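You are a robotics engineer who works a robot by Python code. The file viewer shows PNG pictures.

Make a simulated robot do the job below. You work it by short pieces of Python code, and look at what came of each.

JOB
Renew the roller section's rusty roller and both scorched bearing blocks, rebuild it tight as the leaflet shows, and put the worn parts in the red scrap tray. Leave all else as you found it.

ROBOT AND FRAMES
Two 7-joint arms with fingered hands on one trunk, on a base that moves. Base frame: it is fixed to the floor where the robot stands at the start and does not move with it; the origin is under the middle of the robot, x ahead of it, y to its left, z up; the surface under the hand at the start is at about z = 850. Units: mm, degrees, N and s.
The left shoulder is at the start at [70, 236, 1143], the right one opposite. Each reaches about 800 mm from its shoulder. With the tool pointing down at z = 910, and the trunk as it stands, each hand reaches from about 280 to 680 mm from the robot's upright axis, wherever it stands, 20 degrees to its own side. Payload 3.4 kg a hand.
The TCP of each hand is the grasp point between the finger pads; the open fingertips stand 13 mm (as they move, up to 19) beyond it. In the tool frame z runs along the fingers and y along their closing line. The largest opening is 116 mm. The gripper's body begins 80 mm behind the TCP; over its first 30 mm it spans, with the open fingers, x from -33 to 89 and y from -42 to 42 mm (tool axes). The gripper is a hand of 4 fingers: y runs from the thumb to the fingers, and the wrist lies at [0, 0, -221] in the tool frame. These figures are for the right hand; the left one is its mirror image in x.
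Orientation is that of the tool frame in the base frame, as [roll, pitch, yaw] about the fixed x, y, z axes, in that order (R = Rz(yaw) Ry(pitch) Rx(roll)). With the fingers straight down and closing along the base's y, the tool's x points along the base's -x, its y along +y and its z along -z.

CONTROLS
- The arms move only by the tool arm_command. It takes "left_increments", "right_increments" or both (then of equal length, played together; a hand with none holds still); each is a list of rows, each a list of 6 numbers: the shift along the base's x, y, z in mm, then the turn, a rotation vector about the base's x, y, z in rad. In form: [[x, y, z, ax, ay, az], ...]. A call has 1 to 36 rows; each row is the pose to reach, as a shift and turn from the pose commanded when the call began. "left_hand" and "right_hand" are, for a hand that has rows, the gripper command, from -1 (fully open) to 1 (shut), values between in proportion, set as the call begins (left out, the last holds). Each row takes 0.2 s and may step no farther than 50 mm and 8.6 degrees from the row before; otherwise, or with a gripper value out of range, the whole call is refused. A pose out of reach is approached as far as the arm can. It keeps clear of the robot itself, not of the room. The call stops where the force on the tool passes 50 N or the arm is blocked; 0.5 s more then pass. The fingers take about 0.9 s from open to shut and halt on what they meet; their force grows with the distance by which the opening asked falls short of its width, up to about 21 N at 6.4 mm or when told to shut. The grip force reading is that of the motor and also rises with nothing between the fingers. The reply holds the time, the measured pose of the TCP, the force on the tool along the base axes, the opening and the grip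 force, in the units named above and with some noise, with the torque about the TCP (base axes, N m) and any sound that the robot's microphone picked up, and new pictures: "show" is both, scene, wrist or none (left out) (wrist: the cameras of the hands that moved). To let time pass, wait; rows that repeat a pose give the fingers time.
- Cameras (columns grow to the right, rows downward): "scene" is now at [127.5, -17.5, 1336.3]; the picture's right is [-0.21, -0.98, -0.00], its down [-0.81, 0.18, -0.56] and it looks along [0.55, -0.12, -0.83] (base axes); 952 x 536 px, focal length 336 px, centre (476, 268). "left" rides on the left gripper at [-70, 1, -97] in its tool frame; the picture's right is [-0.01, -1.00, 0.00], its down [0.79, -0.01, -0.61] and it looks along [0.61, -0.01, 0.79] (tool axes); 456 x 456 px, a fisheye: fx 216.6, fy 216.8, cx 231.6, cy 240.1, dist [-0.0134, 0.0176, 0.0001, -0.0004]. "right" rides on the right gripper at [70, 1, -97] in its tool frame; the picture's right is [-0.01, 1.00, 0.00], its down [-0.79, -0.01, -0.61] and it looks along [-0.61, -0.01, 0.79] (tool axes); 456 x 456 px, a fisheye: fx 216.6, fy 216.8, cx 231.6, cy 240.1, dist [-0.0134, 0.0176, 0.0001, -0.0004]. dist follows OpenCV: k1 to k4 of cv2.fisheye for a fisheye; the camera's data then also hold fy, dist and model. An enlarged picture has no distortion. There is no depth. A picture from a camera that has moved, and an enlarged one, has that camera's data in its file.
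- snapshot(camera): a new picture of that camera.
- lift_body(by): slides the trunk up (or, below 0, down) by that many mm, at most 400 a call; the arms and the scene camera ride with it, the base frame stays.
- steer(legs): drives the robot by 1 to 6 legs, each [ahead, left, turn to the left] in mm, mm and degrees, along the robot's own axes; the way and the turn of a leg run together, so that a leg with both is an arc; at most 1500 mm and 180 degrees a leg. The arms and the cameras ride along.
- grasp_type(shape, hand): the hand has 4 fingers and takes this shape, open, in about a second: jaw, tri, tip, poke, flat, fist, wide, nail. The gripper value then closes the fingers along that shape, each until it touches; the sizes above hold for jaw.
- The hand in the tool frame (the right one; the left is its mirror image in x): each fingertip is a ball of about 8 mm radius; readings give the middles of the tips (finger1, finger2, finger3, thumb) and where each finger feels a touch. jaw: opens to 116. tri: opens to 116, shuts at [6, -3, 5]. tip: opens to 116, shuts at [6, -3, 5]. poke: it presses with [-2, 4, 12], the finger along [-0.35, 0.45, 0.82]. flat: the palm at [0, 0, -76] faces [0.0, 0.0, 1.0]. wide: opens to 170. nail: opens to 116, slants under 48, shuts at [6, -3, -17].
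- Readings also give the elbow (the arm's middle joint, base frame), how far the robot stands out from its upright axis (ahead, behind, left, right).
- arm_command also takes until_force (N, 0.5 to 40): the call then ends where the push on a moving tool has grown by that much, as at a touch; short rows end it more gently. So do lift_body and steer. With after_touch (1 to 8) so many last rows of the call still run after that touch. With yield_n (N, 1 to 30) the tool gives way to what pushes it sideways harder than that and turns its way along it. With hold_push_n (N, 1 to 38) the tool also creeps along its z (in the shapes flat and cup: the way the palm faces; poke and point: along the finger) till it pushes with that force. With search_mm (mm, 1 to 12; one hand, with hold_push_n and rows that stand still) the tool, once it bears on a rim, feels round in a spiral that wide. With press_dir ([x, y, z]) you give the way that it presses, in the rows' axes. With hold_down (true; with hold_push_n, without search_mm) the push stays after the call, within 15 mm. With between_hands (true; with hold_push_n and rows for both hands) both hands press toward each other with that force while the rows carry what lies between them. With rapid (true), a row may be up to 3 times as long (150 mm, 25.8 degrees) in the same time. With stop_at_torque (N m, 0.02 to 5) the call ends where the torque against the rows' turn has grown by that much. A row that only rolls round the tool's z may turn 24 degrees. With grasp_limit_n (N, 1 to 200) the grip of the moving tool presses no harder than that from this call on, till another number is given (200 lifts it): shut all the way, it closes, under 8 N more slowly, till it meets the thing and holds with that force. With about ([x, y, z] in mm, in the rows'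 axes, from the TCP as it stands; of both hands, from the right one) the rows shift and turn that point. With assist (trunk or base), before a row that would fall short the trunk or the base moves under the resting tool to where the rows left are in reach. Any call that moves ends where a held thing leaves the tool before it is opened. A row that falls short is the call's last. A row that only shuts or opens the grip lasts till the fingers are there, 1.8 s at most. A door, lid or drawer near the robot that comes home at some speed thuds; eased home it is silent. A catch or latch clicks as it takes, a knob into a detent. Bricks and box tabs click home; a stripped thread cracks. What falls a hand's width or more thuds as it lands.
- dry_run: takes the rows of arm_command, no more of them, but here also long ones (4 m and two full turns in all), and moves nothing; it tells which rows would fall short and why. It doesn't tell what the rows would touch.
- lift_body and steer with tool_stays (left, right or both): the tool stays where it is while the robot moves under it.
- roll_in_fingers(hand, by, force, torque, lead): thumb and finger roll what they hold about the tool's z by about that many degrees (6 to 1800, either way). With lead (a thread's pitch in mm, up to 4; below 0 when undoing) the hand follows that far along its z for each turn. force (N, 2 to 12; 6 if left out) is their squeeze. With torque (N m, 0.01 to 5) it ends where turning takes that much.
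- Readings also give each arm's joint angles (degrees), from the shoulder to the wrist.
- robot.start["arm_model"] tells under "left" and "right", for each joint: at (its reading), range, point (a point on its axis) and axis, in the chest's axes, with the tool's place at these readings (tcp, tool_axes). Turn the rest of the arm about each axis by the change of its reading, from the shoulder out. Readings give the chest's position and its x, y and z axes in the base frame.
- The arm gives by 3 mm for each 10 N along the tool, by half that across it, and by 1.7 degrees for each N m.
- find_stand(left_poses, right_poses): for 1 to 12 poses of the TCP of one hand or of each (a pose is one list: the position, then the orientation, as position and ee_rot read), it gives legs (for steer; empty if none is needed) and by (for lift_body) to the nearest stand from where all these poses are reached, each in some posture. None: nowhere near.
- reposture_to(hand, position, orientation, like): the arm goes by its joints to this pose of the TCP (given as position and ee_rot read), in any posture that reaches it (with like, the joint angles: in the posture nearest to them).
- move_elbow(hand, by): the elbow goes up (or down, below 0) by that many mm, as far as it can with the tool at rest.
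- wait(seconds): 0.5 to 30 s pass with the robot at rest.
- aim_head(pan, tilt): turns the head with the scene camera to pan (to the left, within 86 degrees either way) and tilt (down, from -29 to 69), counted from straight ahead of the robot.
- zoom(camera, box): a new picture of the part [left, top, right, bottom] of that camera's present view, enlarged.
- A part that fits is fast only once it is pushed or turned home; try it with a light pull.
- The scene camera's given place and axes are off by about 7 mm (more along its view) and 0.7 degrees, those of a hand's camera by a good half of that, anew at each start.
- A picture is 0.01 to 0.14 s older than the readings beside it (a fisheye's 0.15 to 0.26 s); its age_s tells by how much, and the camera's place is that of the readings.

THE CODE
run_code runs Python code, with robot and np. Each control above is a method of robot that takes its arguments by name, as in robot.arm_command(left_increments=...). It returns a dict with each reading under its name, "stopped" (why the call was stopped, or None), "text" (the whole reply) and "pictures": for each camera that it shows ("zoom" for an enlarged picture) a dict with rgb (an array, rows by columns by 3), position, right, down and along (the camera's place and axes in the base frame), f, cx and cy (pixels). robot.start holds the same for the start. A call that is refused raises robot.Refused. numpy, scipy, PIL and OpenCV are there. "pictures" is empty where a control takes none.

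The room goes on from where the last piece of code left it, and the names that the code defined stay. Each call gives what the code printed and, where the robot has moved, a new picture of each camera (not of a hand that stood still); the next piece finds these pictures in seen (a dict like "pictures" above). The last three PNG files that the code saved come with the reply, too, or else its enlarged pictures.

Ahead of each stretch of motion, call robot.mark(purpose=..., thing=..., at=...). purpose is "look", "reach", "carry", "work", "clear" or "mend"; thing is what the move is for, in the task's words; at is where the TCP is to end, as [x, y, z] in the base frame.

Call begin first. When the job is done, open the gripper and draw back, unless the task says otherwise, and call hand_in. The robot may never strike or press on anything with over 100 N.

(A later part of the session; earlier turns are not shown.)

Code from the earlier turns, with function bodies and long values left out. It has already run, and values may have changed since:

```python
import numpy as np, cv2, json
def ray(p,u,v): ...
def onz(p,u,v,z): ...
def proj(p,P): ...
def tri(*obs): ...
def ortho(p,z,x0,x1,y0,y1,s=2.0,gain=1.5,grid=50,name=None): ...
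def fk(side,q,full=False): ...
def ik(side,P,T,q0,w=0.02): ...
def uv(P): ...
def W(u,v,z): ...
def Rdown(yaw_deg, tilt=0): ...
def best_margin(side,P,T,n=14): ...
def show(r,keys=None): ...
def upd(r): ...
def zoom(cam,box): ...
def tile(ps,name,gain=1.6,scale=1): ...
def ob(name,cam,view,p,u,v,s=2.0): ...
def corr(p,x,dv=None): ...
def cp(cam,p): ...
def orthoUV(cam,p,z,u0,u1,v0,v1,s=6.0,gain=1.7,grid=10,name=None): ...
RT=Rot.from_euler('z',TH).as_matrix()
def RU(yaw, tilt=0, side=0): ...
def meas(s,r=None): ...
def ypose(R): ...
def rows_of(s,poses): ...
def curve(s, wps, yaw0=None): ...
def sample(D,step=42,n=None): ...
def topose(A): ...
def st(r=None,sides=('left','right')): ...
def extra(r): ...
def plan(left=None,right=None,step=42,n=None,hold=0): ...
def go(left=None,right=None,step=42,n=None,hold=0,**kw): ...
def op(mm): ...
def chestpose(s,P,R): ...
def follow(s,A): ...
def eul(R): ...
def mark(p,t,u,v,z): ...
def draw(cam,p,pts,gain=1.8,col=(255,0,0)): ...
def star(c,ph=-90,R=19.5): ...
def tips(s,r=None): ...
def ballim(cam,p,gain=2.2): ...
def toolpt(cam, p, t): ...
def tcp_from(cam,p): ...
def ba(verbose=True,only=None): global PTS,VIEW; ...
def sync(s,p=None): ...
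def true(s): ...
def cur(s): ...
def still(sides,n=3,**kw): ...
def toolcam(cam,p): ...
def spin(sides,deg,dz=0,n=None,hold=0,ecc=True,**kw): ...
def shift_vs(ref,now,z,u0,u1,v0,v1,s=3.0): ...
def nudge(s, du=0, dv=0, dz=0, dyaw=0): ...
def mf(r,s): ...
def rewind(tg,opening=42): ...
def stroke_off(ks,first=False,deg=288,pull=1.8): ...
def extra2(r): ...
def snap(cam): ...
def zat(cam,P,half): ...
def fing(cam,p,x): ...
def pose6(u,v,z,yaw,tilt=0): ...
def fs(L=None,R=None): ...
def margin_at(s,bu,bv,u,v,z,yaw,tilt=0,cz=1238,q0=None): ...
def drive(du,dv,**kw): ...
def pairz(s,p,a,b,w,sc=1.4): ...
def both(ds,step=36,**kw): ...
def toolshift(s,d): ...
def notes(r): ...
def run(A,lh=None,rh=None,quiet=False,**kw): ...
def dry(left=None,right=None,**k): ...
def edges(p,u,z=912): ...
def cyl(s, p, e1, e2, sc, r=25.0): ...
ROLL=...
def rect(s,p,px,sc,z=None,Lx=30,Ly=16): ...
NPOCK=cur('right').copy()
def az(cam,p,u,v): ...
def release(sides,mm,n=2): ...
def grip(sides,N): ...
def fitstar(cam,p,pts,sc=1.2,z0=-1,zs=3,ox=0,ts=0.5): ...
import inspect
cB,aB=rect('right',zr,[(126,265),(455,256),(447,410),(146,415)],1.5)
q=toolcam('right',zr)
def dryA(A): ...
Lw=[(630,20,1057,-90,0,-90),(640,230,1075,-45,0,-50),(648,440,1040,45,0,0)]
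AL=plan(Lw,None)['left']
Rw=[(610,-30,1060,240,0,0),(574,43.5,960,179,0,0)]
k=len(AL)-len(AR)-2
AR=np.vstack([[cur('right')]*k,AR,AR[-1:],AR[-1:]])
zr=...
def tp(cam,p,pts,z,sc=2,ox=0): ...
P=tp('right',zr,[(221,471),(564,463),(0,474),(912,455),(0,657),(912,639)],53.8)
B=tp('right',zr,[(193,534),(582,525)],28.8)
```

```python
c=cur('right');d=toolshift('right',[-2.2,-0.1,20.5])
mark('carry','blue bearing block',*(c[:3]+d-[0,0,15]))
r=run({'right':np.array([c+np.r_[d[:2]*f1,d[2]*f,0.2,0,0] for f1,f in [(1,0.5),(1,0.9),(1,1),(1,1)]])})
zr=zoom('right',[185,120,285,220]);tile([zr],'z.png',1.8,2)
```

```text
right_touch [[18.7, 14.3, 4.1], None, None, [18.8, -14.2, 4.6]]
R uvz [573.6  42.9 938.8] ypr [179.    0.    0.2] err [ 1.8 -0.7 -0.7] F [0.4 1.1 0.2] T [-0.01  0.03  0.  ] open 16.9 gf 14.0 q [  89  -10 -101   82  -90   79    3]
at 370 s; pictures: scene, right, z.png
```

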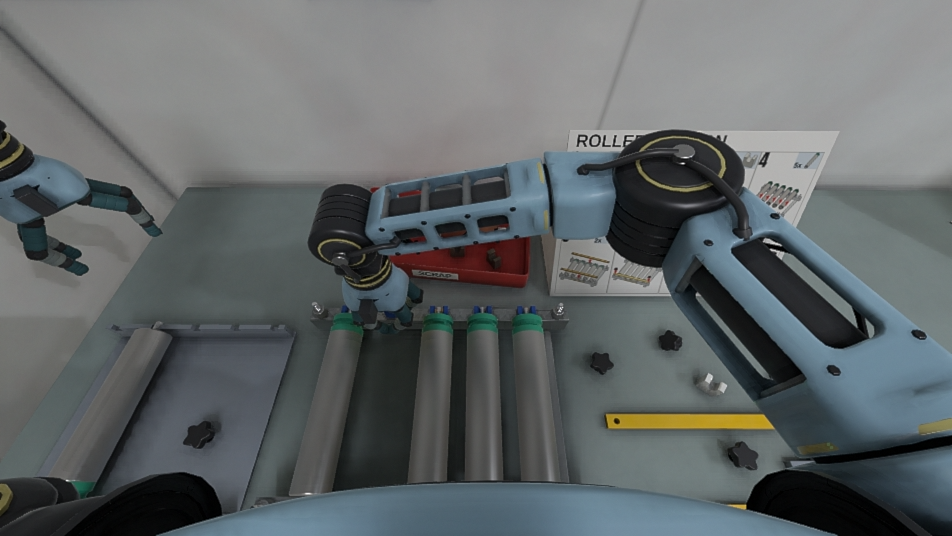

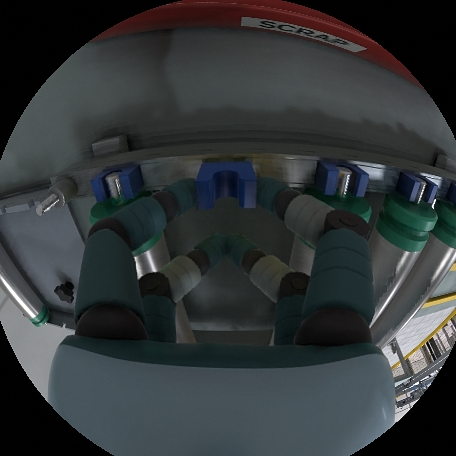

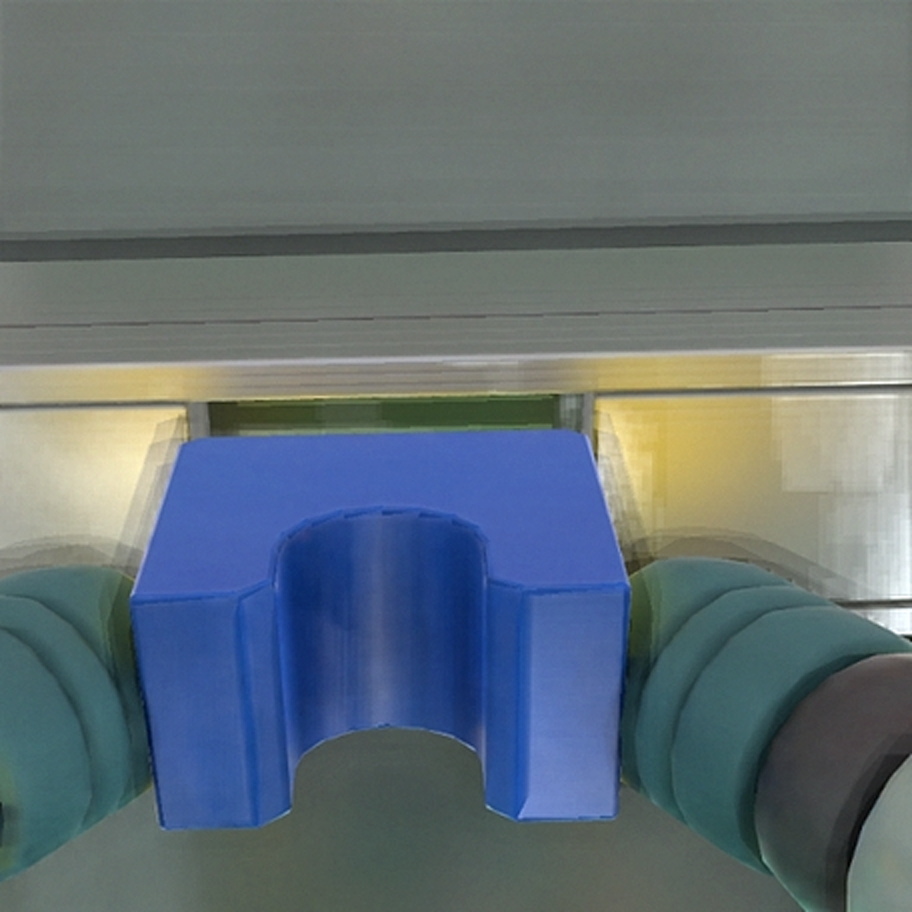

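```python
P=tp('right',zr,[(187,402),(595,393),(912,603)],33.3);print(P.round(1))
B=tp('right',zr,[(182,441),(588,434)],28.8);print(B.round(1))
print('dx',(P[:2,0].mean()-8.4-(B[:,0].mean()-8)).round(1),'dy',(P[:2,1].mean()-B[:,1].mean()).round(1))
```

```text
[[ 28.4 -15.7  33.3]
 [ 28.8  15.   33.3]
 [ 12.2  41.6  33.3]]
[[ 26.9 -15.7  28.8]
 [ 27.2  14.3  28.8]]
dx 1.2 dy 0.4
at 370 s; pictures: none, as the robot has not moved
```

```python
c=cur('right');d=toolshift('right',[1.2,0.4,0])
r=run({'right':np.array([c+np.r_[d[:2],-z_,0,0,0] for z_ in [0.5,2,4,6,9,12,15,17.5]])},until_force=6)
zr=zoom('right',[185,120,285,220]);tile([zr],'z.png',1.8,2)
```

```text
right_touch [[18.3, 14.5, 4.3], None, None, [18.3, -14.6, 4.4]]
R uvz [573.8  41.7 922.6] ypr [179.    0.1   0.1] err [ 0.8 -1.5  0.6] F [1.  0.3 1. ] T [-0.03 -0.03  0.01] open 17.2 gf 13.7 q [  87  -10 -102   81  -91   78    3]
at 372 s; pictures: scene, right, z.png
```

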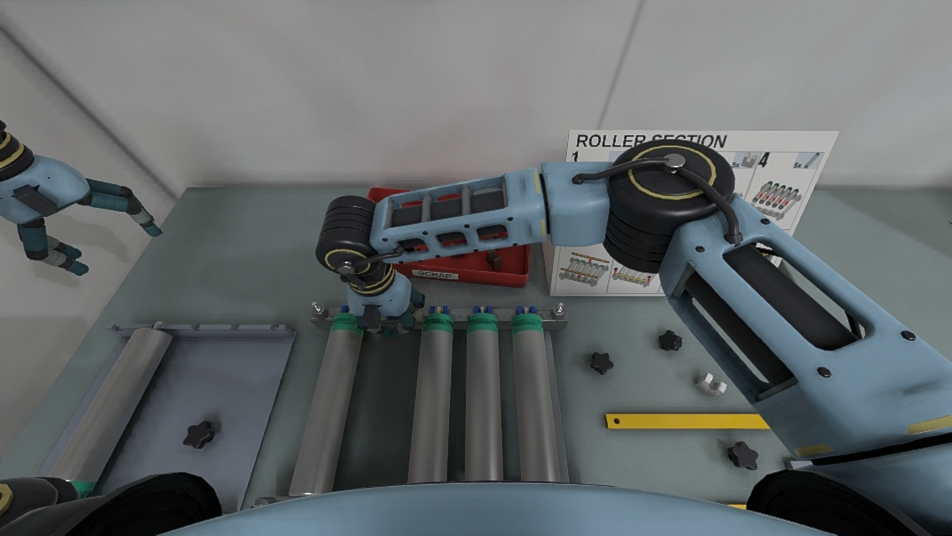

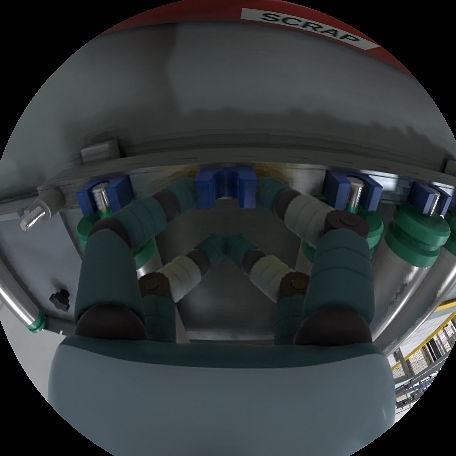

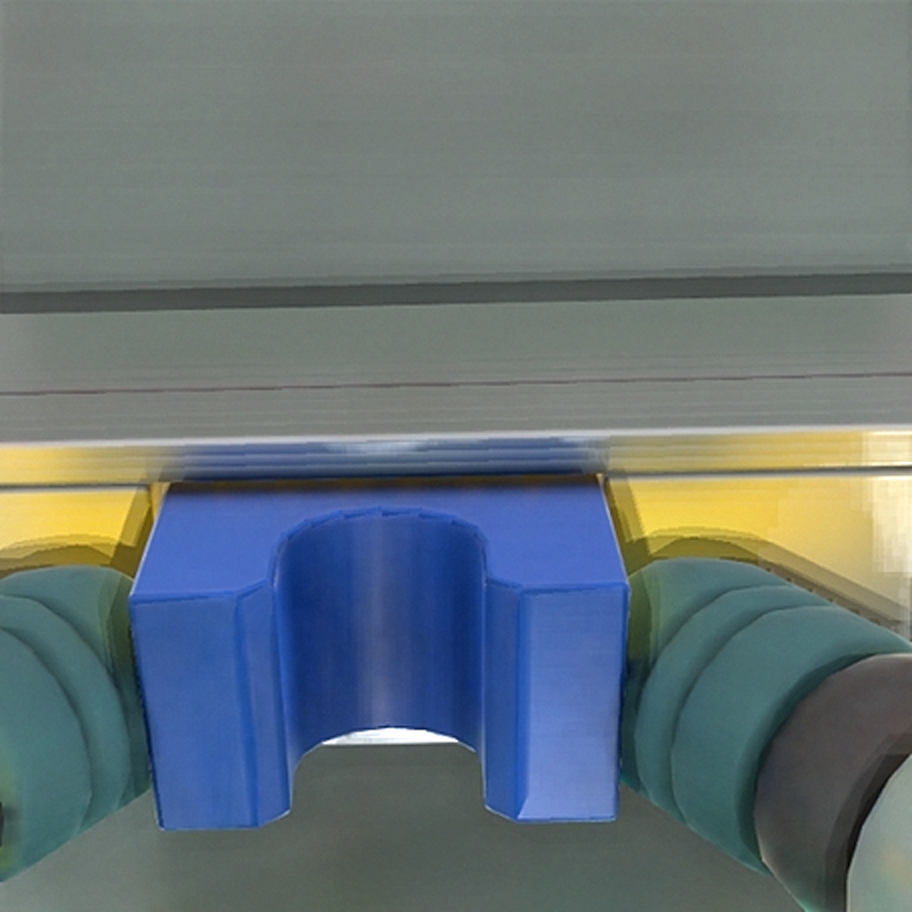

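```python
c=cur('right');mark('work','blue bearing block',c[0],c[1],c[2]-2)
r=run({'right':np.array([c+[0,0,-z_,0,0,0] for z_ in [1.5,3,4,4]])},until_force=5)
print(r['right_mean force'] if 'right_mean force' in r else '')
if r['stopped'] or r['right_wrist_force'][2]>2.5:
    mark('clear','blue bearing block',c[0],c[1],c[2])
    r=release(['right'],42,3);st(r,['right'])
zr=zoom('right',[70,110,390,260]);print(zr['rgb'].shape);tile([zr],'z.png',1.8,2.5)
```

```text
STOPPED: stopped in row 4 (right hand): the force on the tool changed by as much as was asked; the commanded pose now lies on the row's line, as far along as the tool got
   right_touch [[18.5, 15.2, 3.7], None, None, [19.4, -14.9, 3.8]]
R uvz [573.5  42.1 922.3] ypr [179.    0.1   0.1] err [0. 0. 0.] F [ 0.6 -0.5  1.8] T [0.01 0.01 0.01] open 17.3 gf 14.2 q [  87  -10 -102   81  -91   78    3]

right open 42.4 gf 0.0 touch None
R uvz [572.8  41.6 921.6] ypr [179.    0.    0.2] err [-0.7 -0.5 -0.7] F [ 0.1  0.8 -0.7] T [-0.03 -0.   -0.03] open 42.4 gf 0.0 q [  87  -10 -102   81  -91   77    3]
(456, 456, 3)
at 375 s; pictures: scene, right, z.png
```

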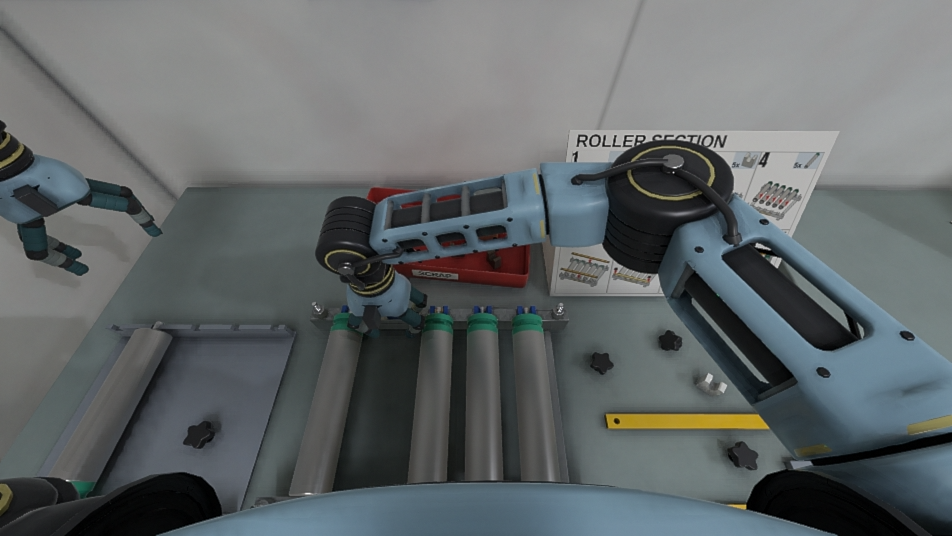

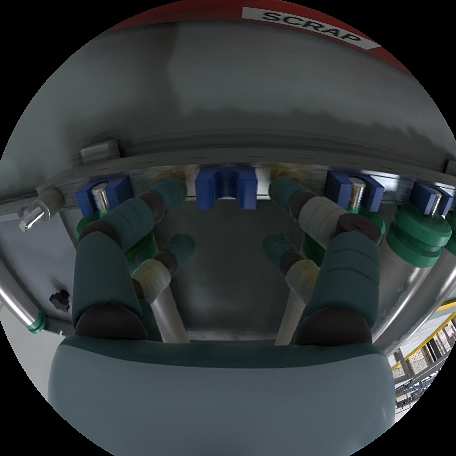

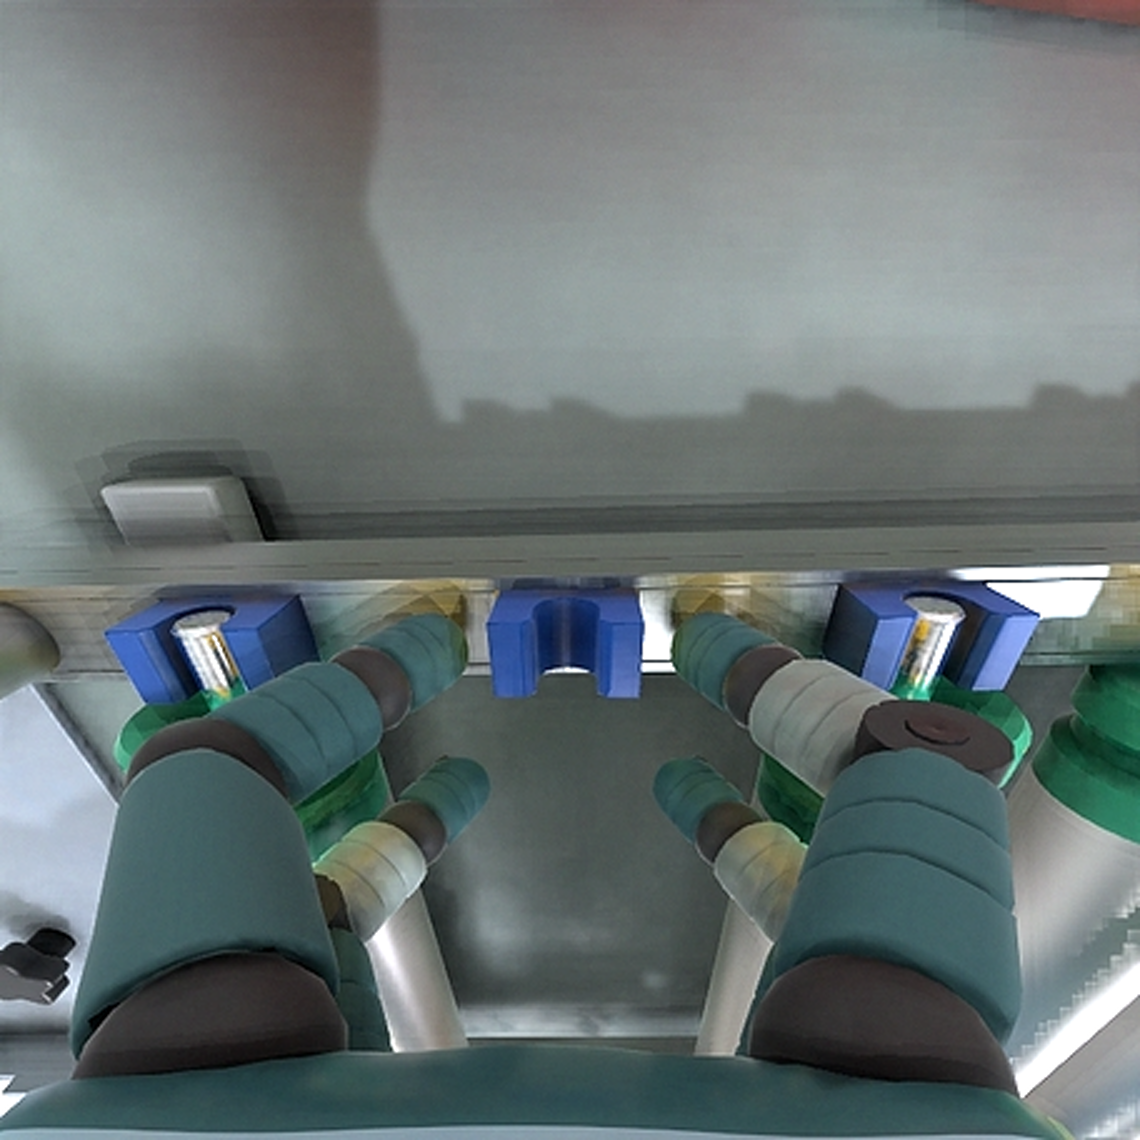

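```python
zs=zat('scene',W(485,-483,868),26);tile([zs],'zs.png',1.2,1.3)
```

```text
at 375 s; pictures: zs.png
```

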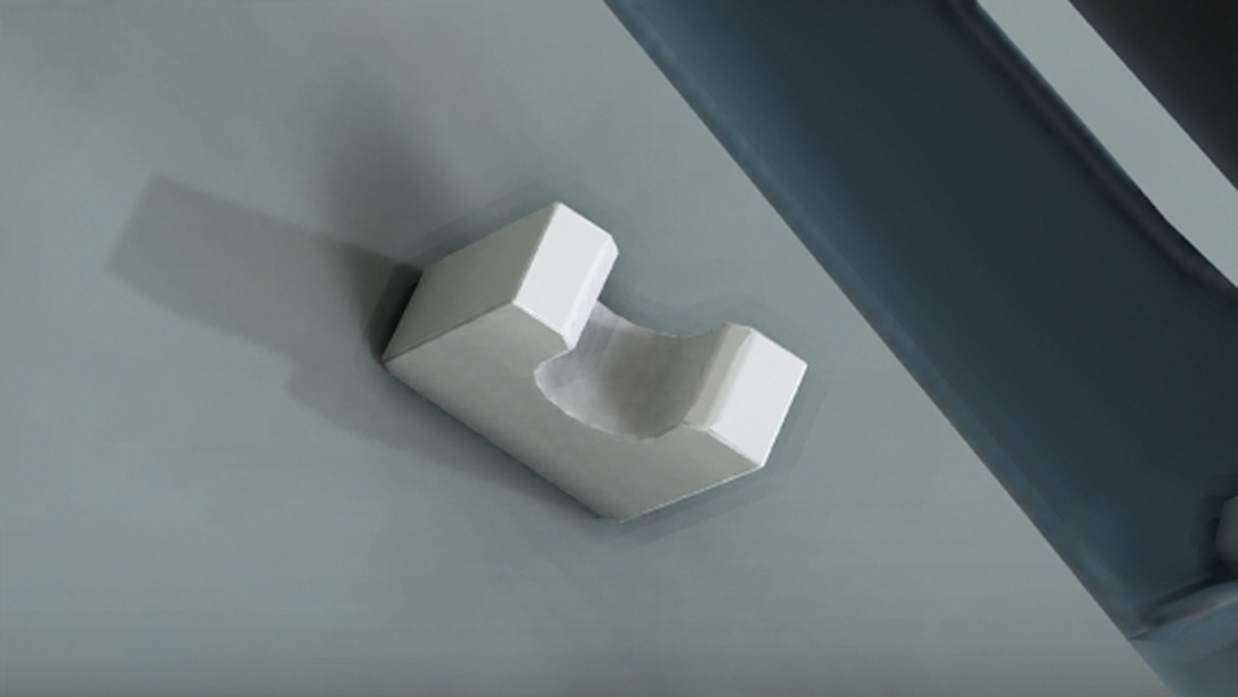

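```python
q=cp('scene',zs)
P=np.array([uv(onz(q,a/1.3,b/1.3,880.5)) for a,b in [(558,201),(807,364),(762,466),(513,303)]]);print(P)
cW=P.mean(0);e=(P[0]-P[1]+P[3]-P[2])/2;angW=np.degrees(np.arctan2(e[1],e[0]));print(cW,np.linalg.norm(e),angW)
yW=angW+90
tW=cW-RT.T@RU(yW)@np.array([19,0,0]);print(yW,tW)
Rw=[(572,41,975,179,0,0),(540,-200,1010,162,0,0),(tW[0]+5,tW[1]+25,950,yW+2,0,0),(tW[0],tW[1],905,yW,0,0)]
dry(right=Rw);dry(right=Rw+[(tW[0],tW[1],878,yW,0,0)])
print(NPOCK)
```

```text
[[ 499.4 -473.8  880.5]
 [ 479.9 -496.2  880.5]
 [ 468.2 -485.9  880.5]
 [ 487.1 -463.6  880.5]]
[ 483.65  -479.875  880.5  ] 29.464597400948804 49.33543008584014
139.33543008584013 [ 469.23778882 -467.49404006  880.5       ]
16 rows: ['right hand would fall short: row 11, 12, 13, 14, 15, 16 (row 11: joint 4 at its end (1 is at the shoulder); short by 39.0 mm and 3.0 degrees; another posture of the arm reaches the last pose; with assist the robot looks for a place from which the rows are in reach)']
17 rows: ['right hand would fall short: row 11, 12, 13, 14, 15, 16, 17 (row 11: joint 4 at its end (1 is at the shoulder); short by 31.0 mm and 2.0 degrees; another posture of the arm reaches the last pose; with assist the robot looks for a place from which the rows are in reach)']
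[324.14592095  44.31499425 922.          90.          -0.
  -0.        ]
at 375 s; pictures: scene
```

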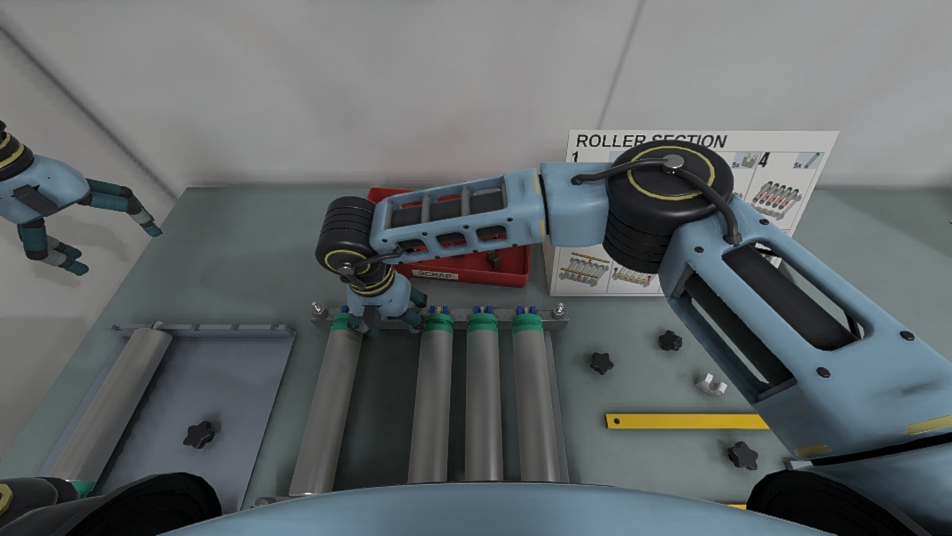

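```python
mark('clear','blue bearing block',590,-120,1010)
Rw=[(573,42,975,179,0,0),(590,-120,1010,168,0,0)]
if dry(right=Rw):
    go(right=Rw)
    mark('reach','white bearing block',469,-467,905)
    r=drive(-196,0)
```

```text
7 rows: ['every row is in reach']
R uvz [ 590.6 -117.7 1006.9] ypr [168.1   0.4   0.1] err [ 0.6  2.3 -3.1] F [-0.7  0.4  0.6] T [0.02 0.02 0.  ] open 42.4 gf 0.1 q [ 97  24 -96 113 -86  84  10]
base [ 13.8 -99.2   0. ] -23.5 None
L uvz [ 447.6  438.  1039.7] ypr [45.   0.1 -0.2] err [ 5.7 -2.6 -0.3] F [-0.5  0.2 -0.5] T [-0.01 -0.01 -0.02] open 80.5 gf 0.1 q [  43   79  -29   83 -100  104  -47]
R uvz [ 389.7 -119.2 1007.3] ypr [168.    0.1  -0. ] err [ 4.9  0.3 -2.7] F [-0.6 -0.7  0.9] T [-0.01 -0.02  0.02] open 42.4 gf 0.0 q [ 97  24 -96 112 -86  85  10]
at 379 s; pictures: scene, right, left
```

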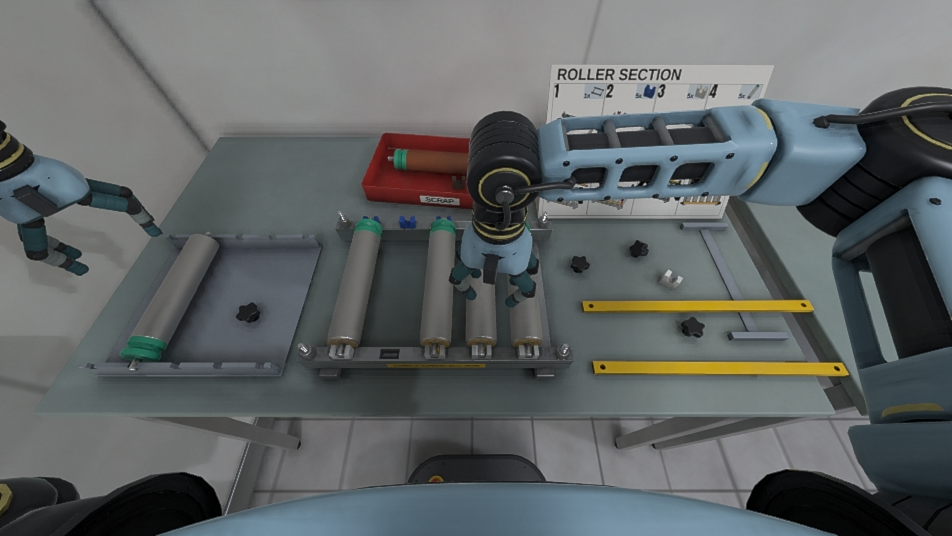

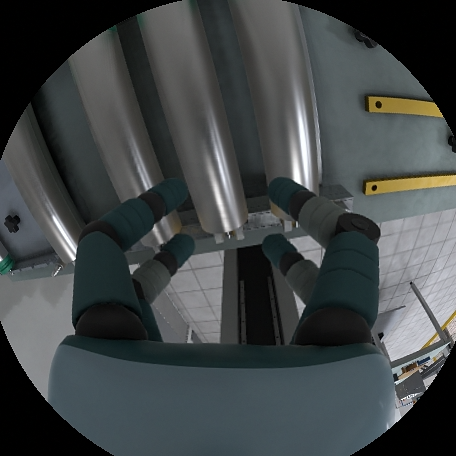

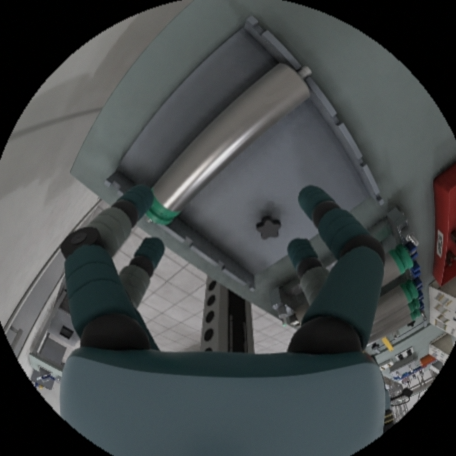

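```python
nudge('left',5,-1,0);nudge('right',5,-0.5,0)
s1=zoom('scene',[165,215,265,271]);s2=zoom('scene',[95,325,195,381])
l1=zoom('left',[265,45,335,115]);l2=zoom('left',[115,170,195,250])
tile([s1,s2],'zs.png',1.4,0.8);tile([l1,l2],'z.png',1.5,1.5)
print(ROLL)
```

```text
[455.   41.  922.5   0.   -0.   -0. ]
at 379 s; pictures: zs.png, z.png
```

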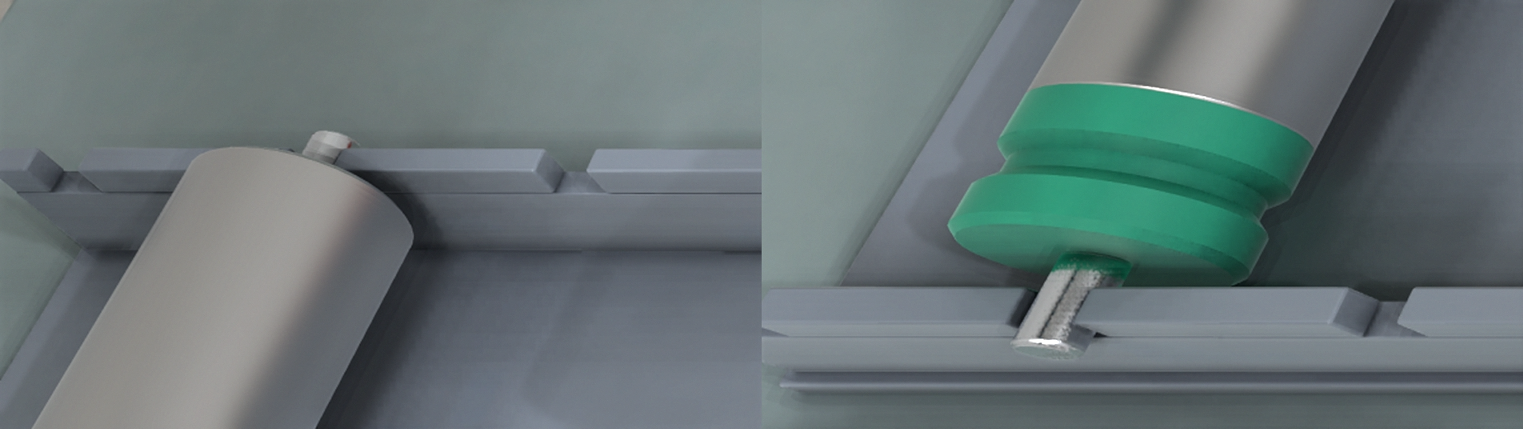

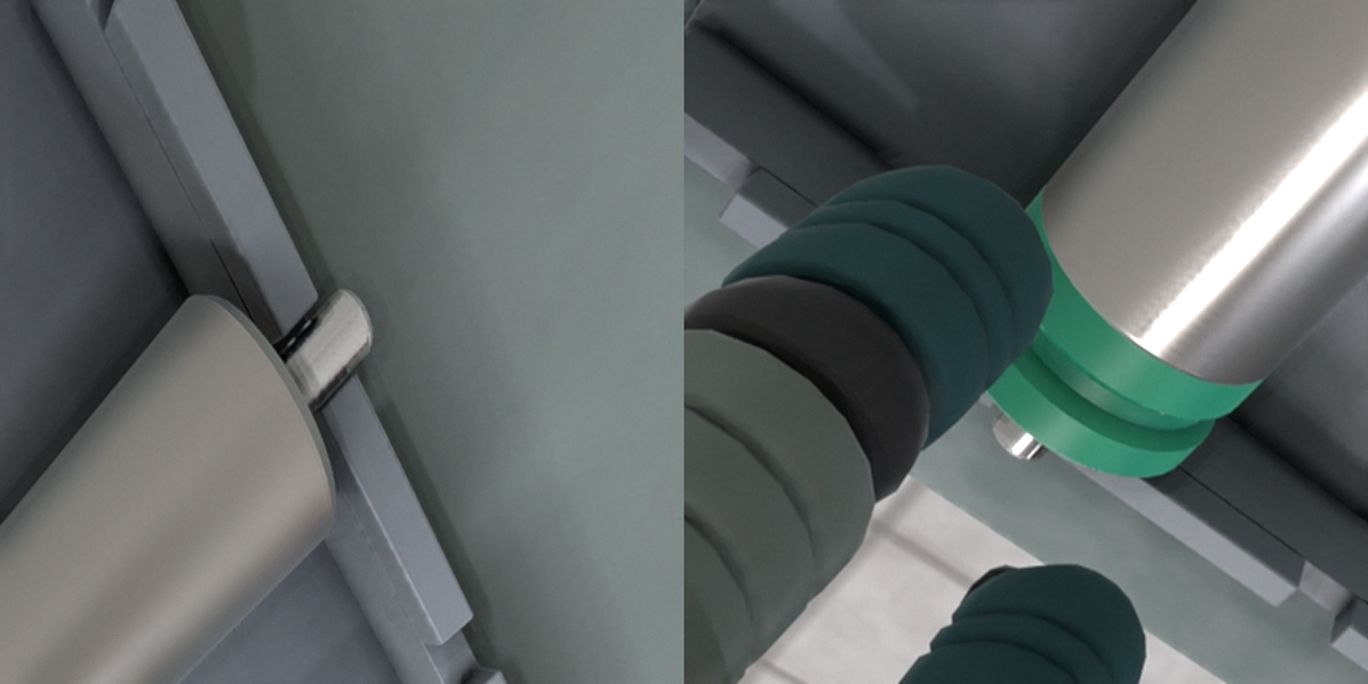

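```python
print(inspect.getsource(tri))
Ea=tri([(cp('scene',s1),332/0.8,143/0.8),(cp('left',l1),354/1.5,318/1.5)])
Eb=tri([(cp('scene',s2),(1049-762)/0.8,349/0.8),(cp('left',l2),(1018-684)/1.5,435/1.5)])
print(Ea,Eb)
```

```text
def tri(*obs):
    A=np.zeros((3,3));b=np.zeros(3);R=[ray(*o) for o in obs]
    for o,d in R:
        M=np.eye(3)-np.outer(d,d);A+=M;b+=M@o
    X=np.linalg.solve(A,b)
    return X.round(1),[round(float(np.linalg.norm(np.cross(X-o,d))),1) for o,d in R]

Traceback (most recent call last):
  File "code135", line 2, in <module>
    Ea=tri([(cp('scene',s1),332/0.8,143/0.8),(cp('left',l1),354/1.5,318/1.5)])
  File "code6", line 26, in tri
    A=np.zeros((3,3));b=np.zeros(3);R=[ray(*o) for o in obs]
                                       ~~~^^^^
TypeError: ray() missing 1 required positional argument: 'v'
at 379 s; pictures: none, as the robot has not moved
```

```python
Ea,ra=tri((cp('scene',s1),332/0.8,143/0.8),(cp('left',l1),354/1.5,318/1.5))
Eb,rb=tri((cp('scene',s2),(1049-762)/0.8,349/0.8),(cp('left',l2),(1018-684)/1.5,435/1.5))
print(uv(Ea),ra,uv(Eb),rb,np.linalg.norm(Ea-Eb),uv((Ea+Eb)/2))
e=uv(Ea-Eb);print(np.degrees(np.arctan2(e[1],e[0])))
```

```text
[585.2 456.5 890.9] [0.4, 0.4] [303.2 457.1 887.6] [0.7, 0.7] 281.9729596964929 [444.2 456.8 889.2]
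-0.14222327405712978
at 379 s; pictures: none, as the robot has not moved
```

```python
Lw=[(444.5,456.8,945,180,0,0)]
Rw=[(440,-330,985,152,0,0),(tW[0],tW[1]+3,925,yW,0,0),(tW[0],tW[1],905,yW,0,0)]
if dry(left=Lw,right=Rw):
    mark('reach','white bearing block',tW[0],tW[1],905)
    r=go(left=Lw,right=Rw,hold=1)
    zr=zoom('right',[175,130,295,250]);zl=snap('left');tile([zr,zl],'z.png',1.3,1.5)
```

```text
18 rows: ['every row is in reach']
L uvz [445.1 455.3 945.6] ypr [179.7  -0.3  -0.1] err [ 0.6 -1.5  0.6] F [-0.7  0.1 -0.7] T [-0.03 -0.01  0.  ] open 80.5 gf 0.0 q [  30   77  -29   78 -102   89   84]
R uvz [ 466.7 -469.3  904.3] ypr [139.5  -0.   -0. ] err [-2.5 -1.8 -0.7] F [ 0.4 -0.1  0.4] T [-0.    0.01  0.01] open 42.4 gf 0.0 q [  85   71 -103   99  -95   73  -20]
at 384 s; pictures: scene, right, left, z.png
```

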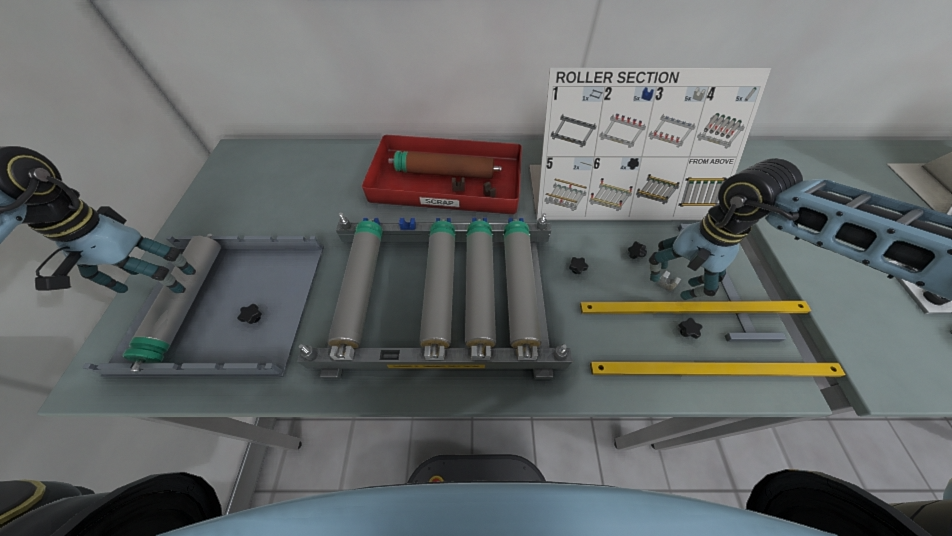

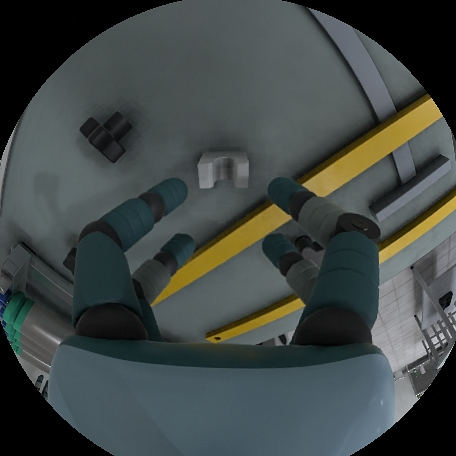

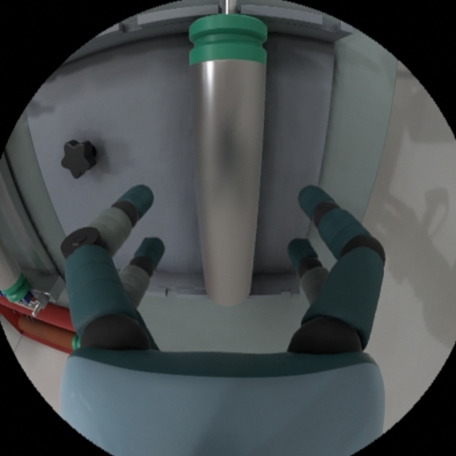

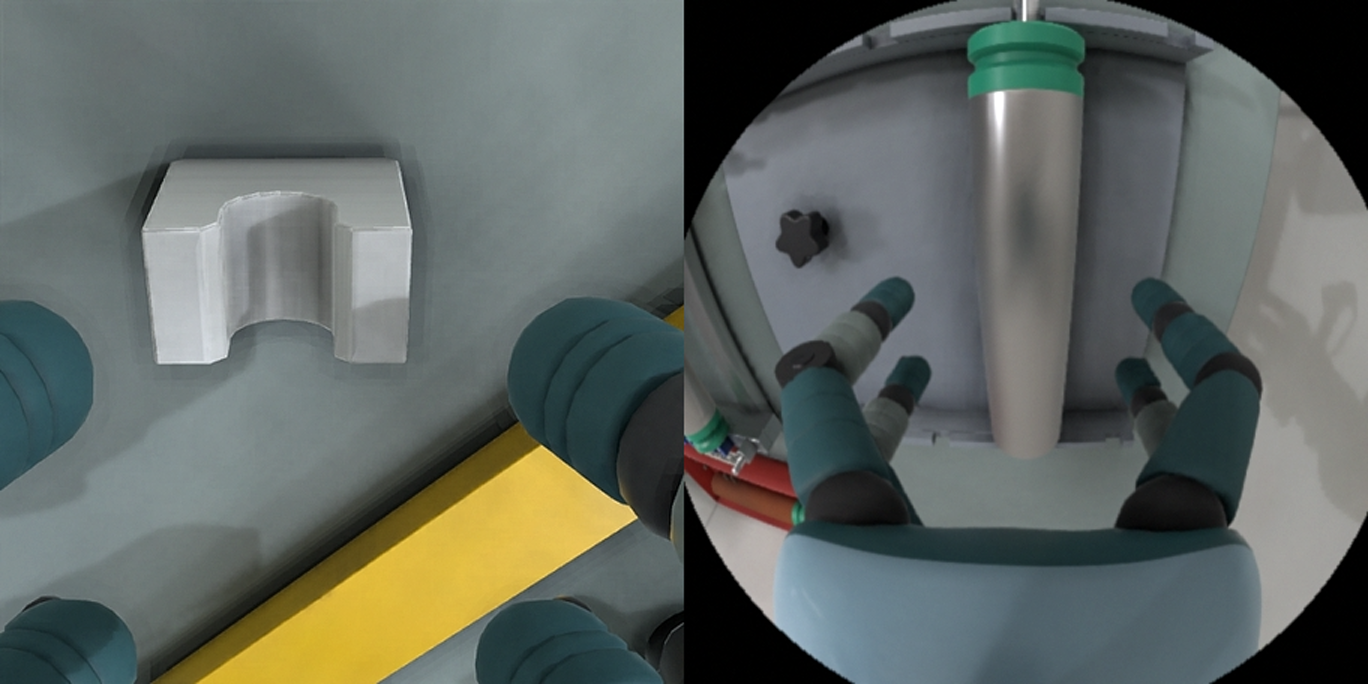

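```python
cB,aB=rect('right',zr,[(142,231),(411,228),(406,362),(158,364)],1.5)
cB2,_=rect('right',zr,[(142,231),(411,228),(406,362),(158,364)],1.5,z=24)
la=zoom('left',[178,0,278,100]);lb=zoom('left',[188,245,268,325]);tile([la,lb],'z.png',1.4,1.5)
```

```text
centre [19.  -2.7 26.5] sides [30.2 15.9 30.  15.8] angle 89.9
centre [19.9 -2.6 24. ] sides [29.6 15.6 29.4 15.5] angle 89.9
at 384 s; pictures: z.png
```

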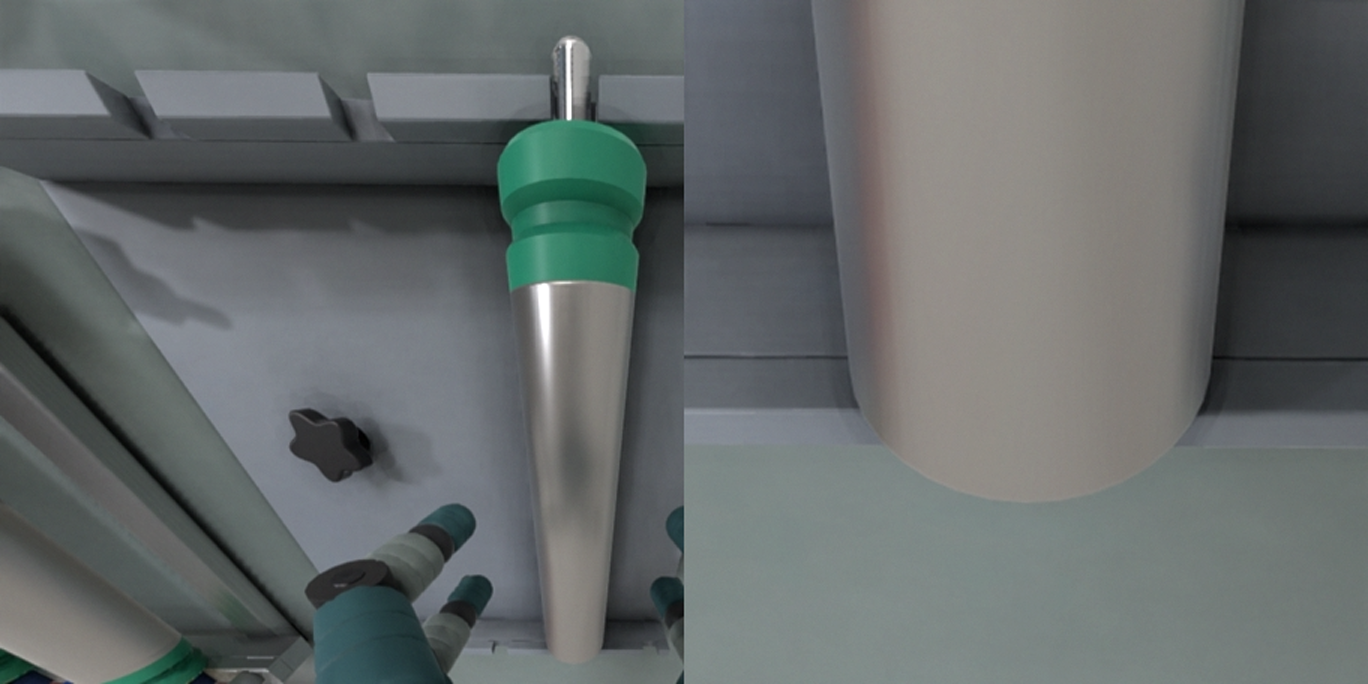

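```python
X,dR=cyl('left',la,[(510,295),(548,645)],[(635,295),(604,645)],1.5);print(X,dR)
X2,dR2=cyl('left',lb,[(812-684,5),(852-684,380)],[(1244-684,5),(1210-684,380)],1.5);print(X2,dR2)
print(tp('left',la,[(572,121),(572,282)],X[2]-24,1.5).round(1),tp('left',la,[(571,45)],X[2],1.5).round(1))
print(tp('left',lb,[(1027,503)],X[2]-25,1.5,684).round(1))
```

```text
[ 0.  -0.5 57.6] [ 1.    -0.01  -0.003]
[ 0.   0.3 57.7] [ 1.    -0.005 -0.003]
[[-122.5   -0.1   33.6]
 [ -93.     0.1   33.6]] [[-144.1    0.7   57.6]]
[[119.8  -0.2  32.6]]
at 384 s; pictures: none, as the robot has not moved
```

```python
cR=cur('right');dR_=toolshift('right',[0.3,-2.7,26.5]);cL=cur('left');dL=toolshift('left',[-1.3,-0.2,51.6])
mark('reach','white bearing block',*(cR[:3]+dR_))
fr=[0.35,0.7,0.95,1,1]
A={'right':np.array([cR+np.r_[dR_[:2]*min(1,2*f),dR_[2]*f,0,0,0] for f in fr]),'left':np.array([cL+np.r_[dL*f,0.3*f,0,0] for f in fr])}
r=run(A,lh=op(62),rh=op(38))
zr=zoom('right',[175,140,295,260]);zl=snap('left');tile([zr,zl],'z.png',1.3,1.5)
```

```text
R uvz [ 469.8 -466.   877.4] ypr [139.5  -0.1  -0.1] err [-1.5 -0.4 -1.1] F [0.4 0.1 0.4] T [0.   0.02 0.02] open 37.9 gf 0.1 q [  82   69 -104   97  -96   69  -20]
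L uvz [444.6 456.6 893.2] ypr [-179.9    0.2   -0.1] err [ 1.4 -0.4 -0.2] F [-0.   0.3  0.2] T [-0.02 -0.01  0.01] open 61.2 gf 0.1 q [  26   74  -31   75 -103   82   84]
at 386 s; pictures: scene, right, left, z.png
```

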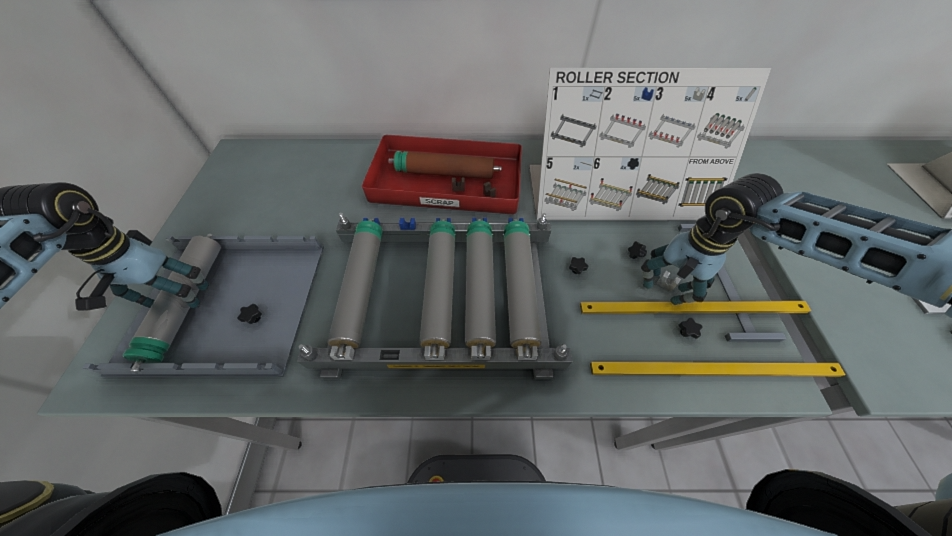

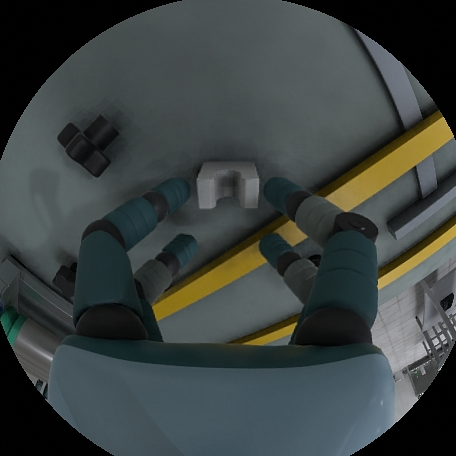

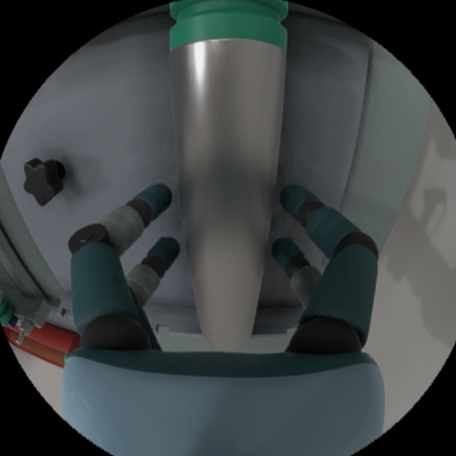

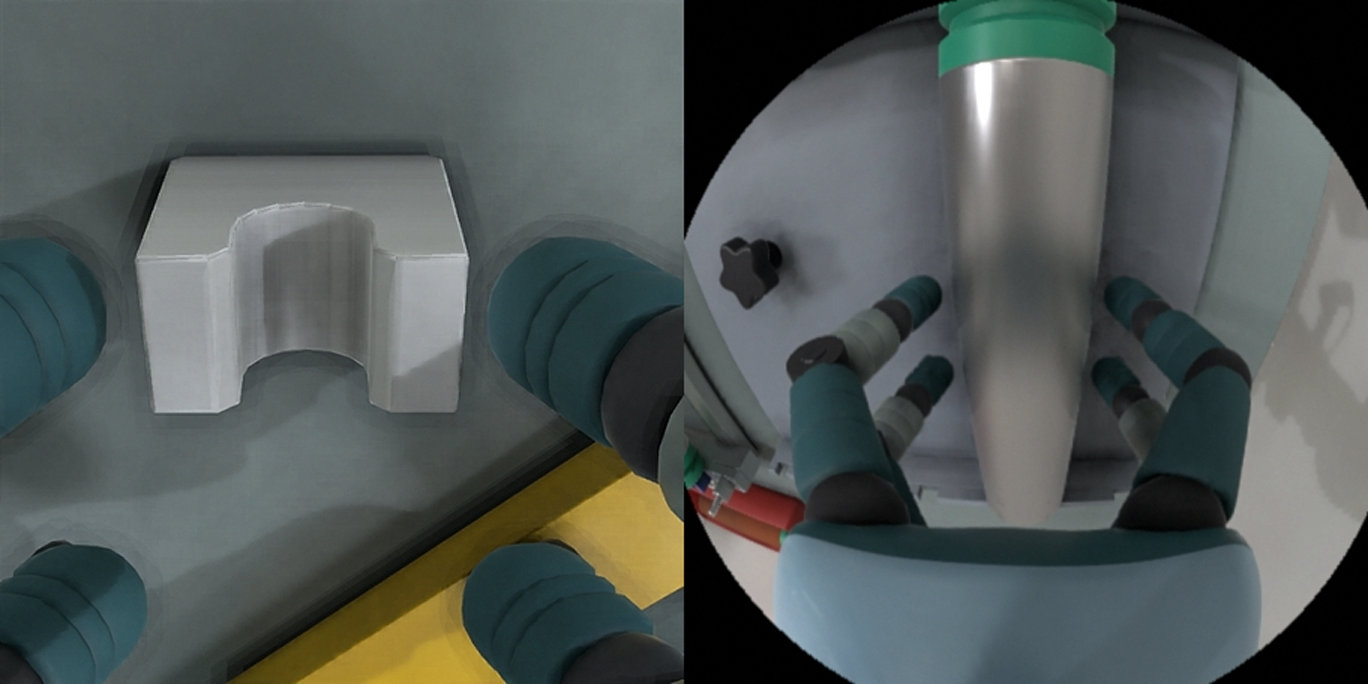

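```python
r=grip(['left','right'],16)
if min(r['right_grasp_force'],r['left_grasp_force'])<13: r=still(['left','right'],4,quiet=True);print(r['right_grasp_force'],r['left_grasp_force'],r['right_fingertips'],r.get('right_touch'),r.get('left_touch'))
st(r)
cR=cur('right');cL=cur('left')
Lw=[(cL[0],cL[1],960,180,0,0),(452,420,1000,120,0,0),(457,330,1000,0,0,0)]
Rw=[(cR[0],cR[1],930,cR[3],0,0),(410,-290,1005,155,0,0),(325,-40,1000,175,0,0),(303,43.5,958,180,0,0)]
ok=dry(left=Lw,right=Rw)
zr=zoom('right',[175,140,295,260]);zl=snap('left');tile([zr,zl],'z.png',1.3,1.5)
```

```text
left gf 15.9 tips [[-18.2, 29.4, 5.5], [18.6, 29.8, 5.2], [18.6, -30.0, 3.7], [-18.9, -30.1, 5.0]] touch [[-18.8, 24.5, 5.3], [19.5, 24.7, 5.1], [19.1, -25.9, 5.7], [-19.5, -25.2, 4.9]]
right gf 16.3 tips [[18.7, 22.0, 5.3], [-18.9, 8.4, 3.6], [-19.5, -4.0, 2.1], [18.8, -18.5, 3.7]] touch [[19.0, 17.8, 4.3], None, None, [19.2, -12.8, 4.3]]
L uvz [444.6 457.  893. ] ypr [180.    0.2  -0.1] err [ 1.4  0.  -0.4] F [-0.5  1.7 -0.5] T [ 0.01  0.   -0.05] open 44.2 gf 15.9 q [  26   74  -31   75 -103   82   84]
R uvz [ 469.9 -465.7  877.5] ypr [139.5  -0.1  -0.1] err [-1.4 -0.1 -1. ] F [-0.1  0.2 -0.1] T [-0.03 -0.03  0.04] open 18.2 gf 16.3 q [  82   69 -104   97  -96   69  -20]
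25 rows: ['left hand would fall short: row 25 (row 25: joint 6, 7 at its end (1 is at the shoulder); short by 2.0 mm and 109.0 degrees; another posture of the arm reaches the last pose; with assist the robot looks for a place from which the rows are in reach)']
at 388 s; pictures: scene, right, left, z.png
```

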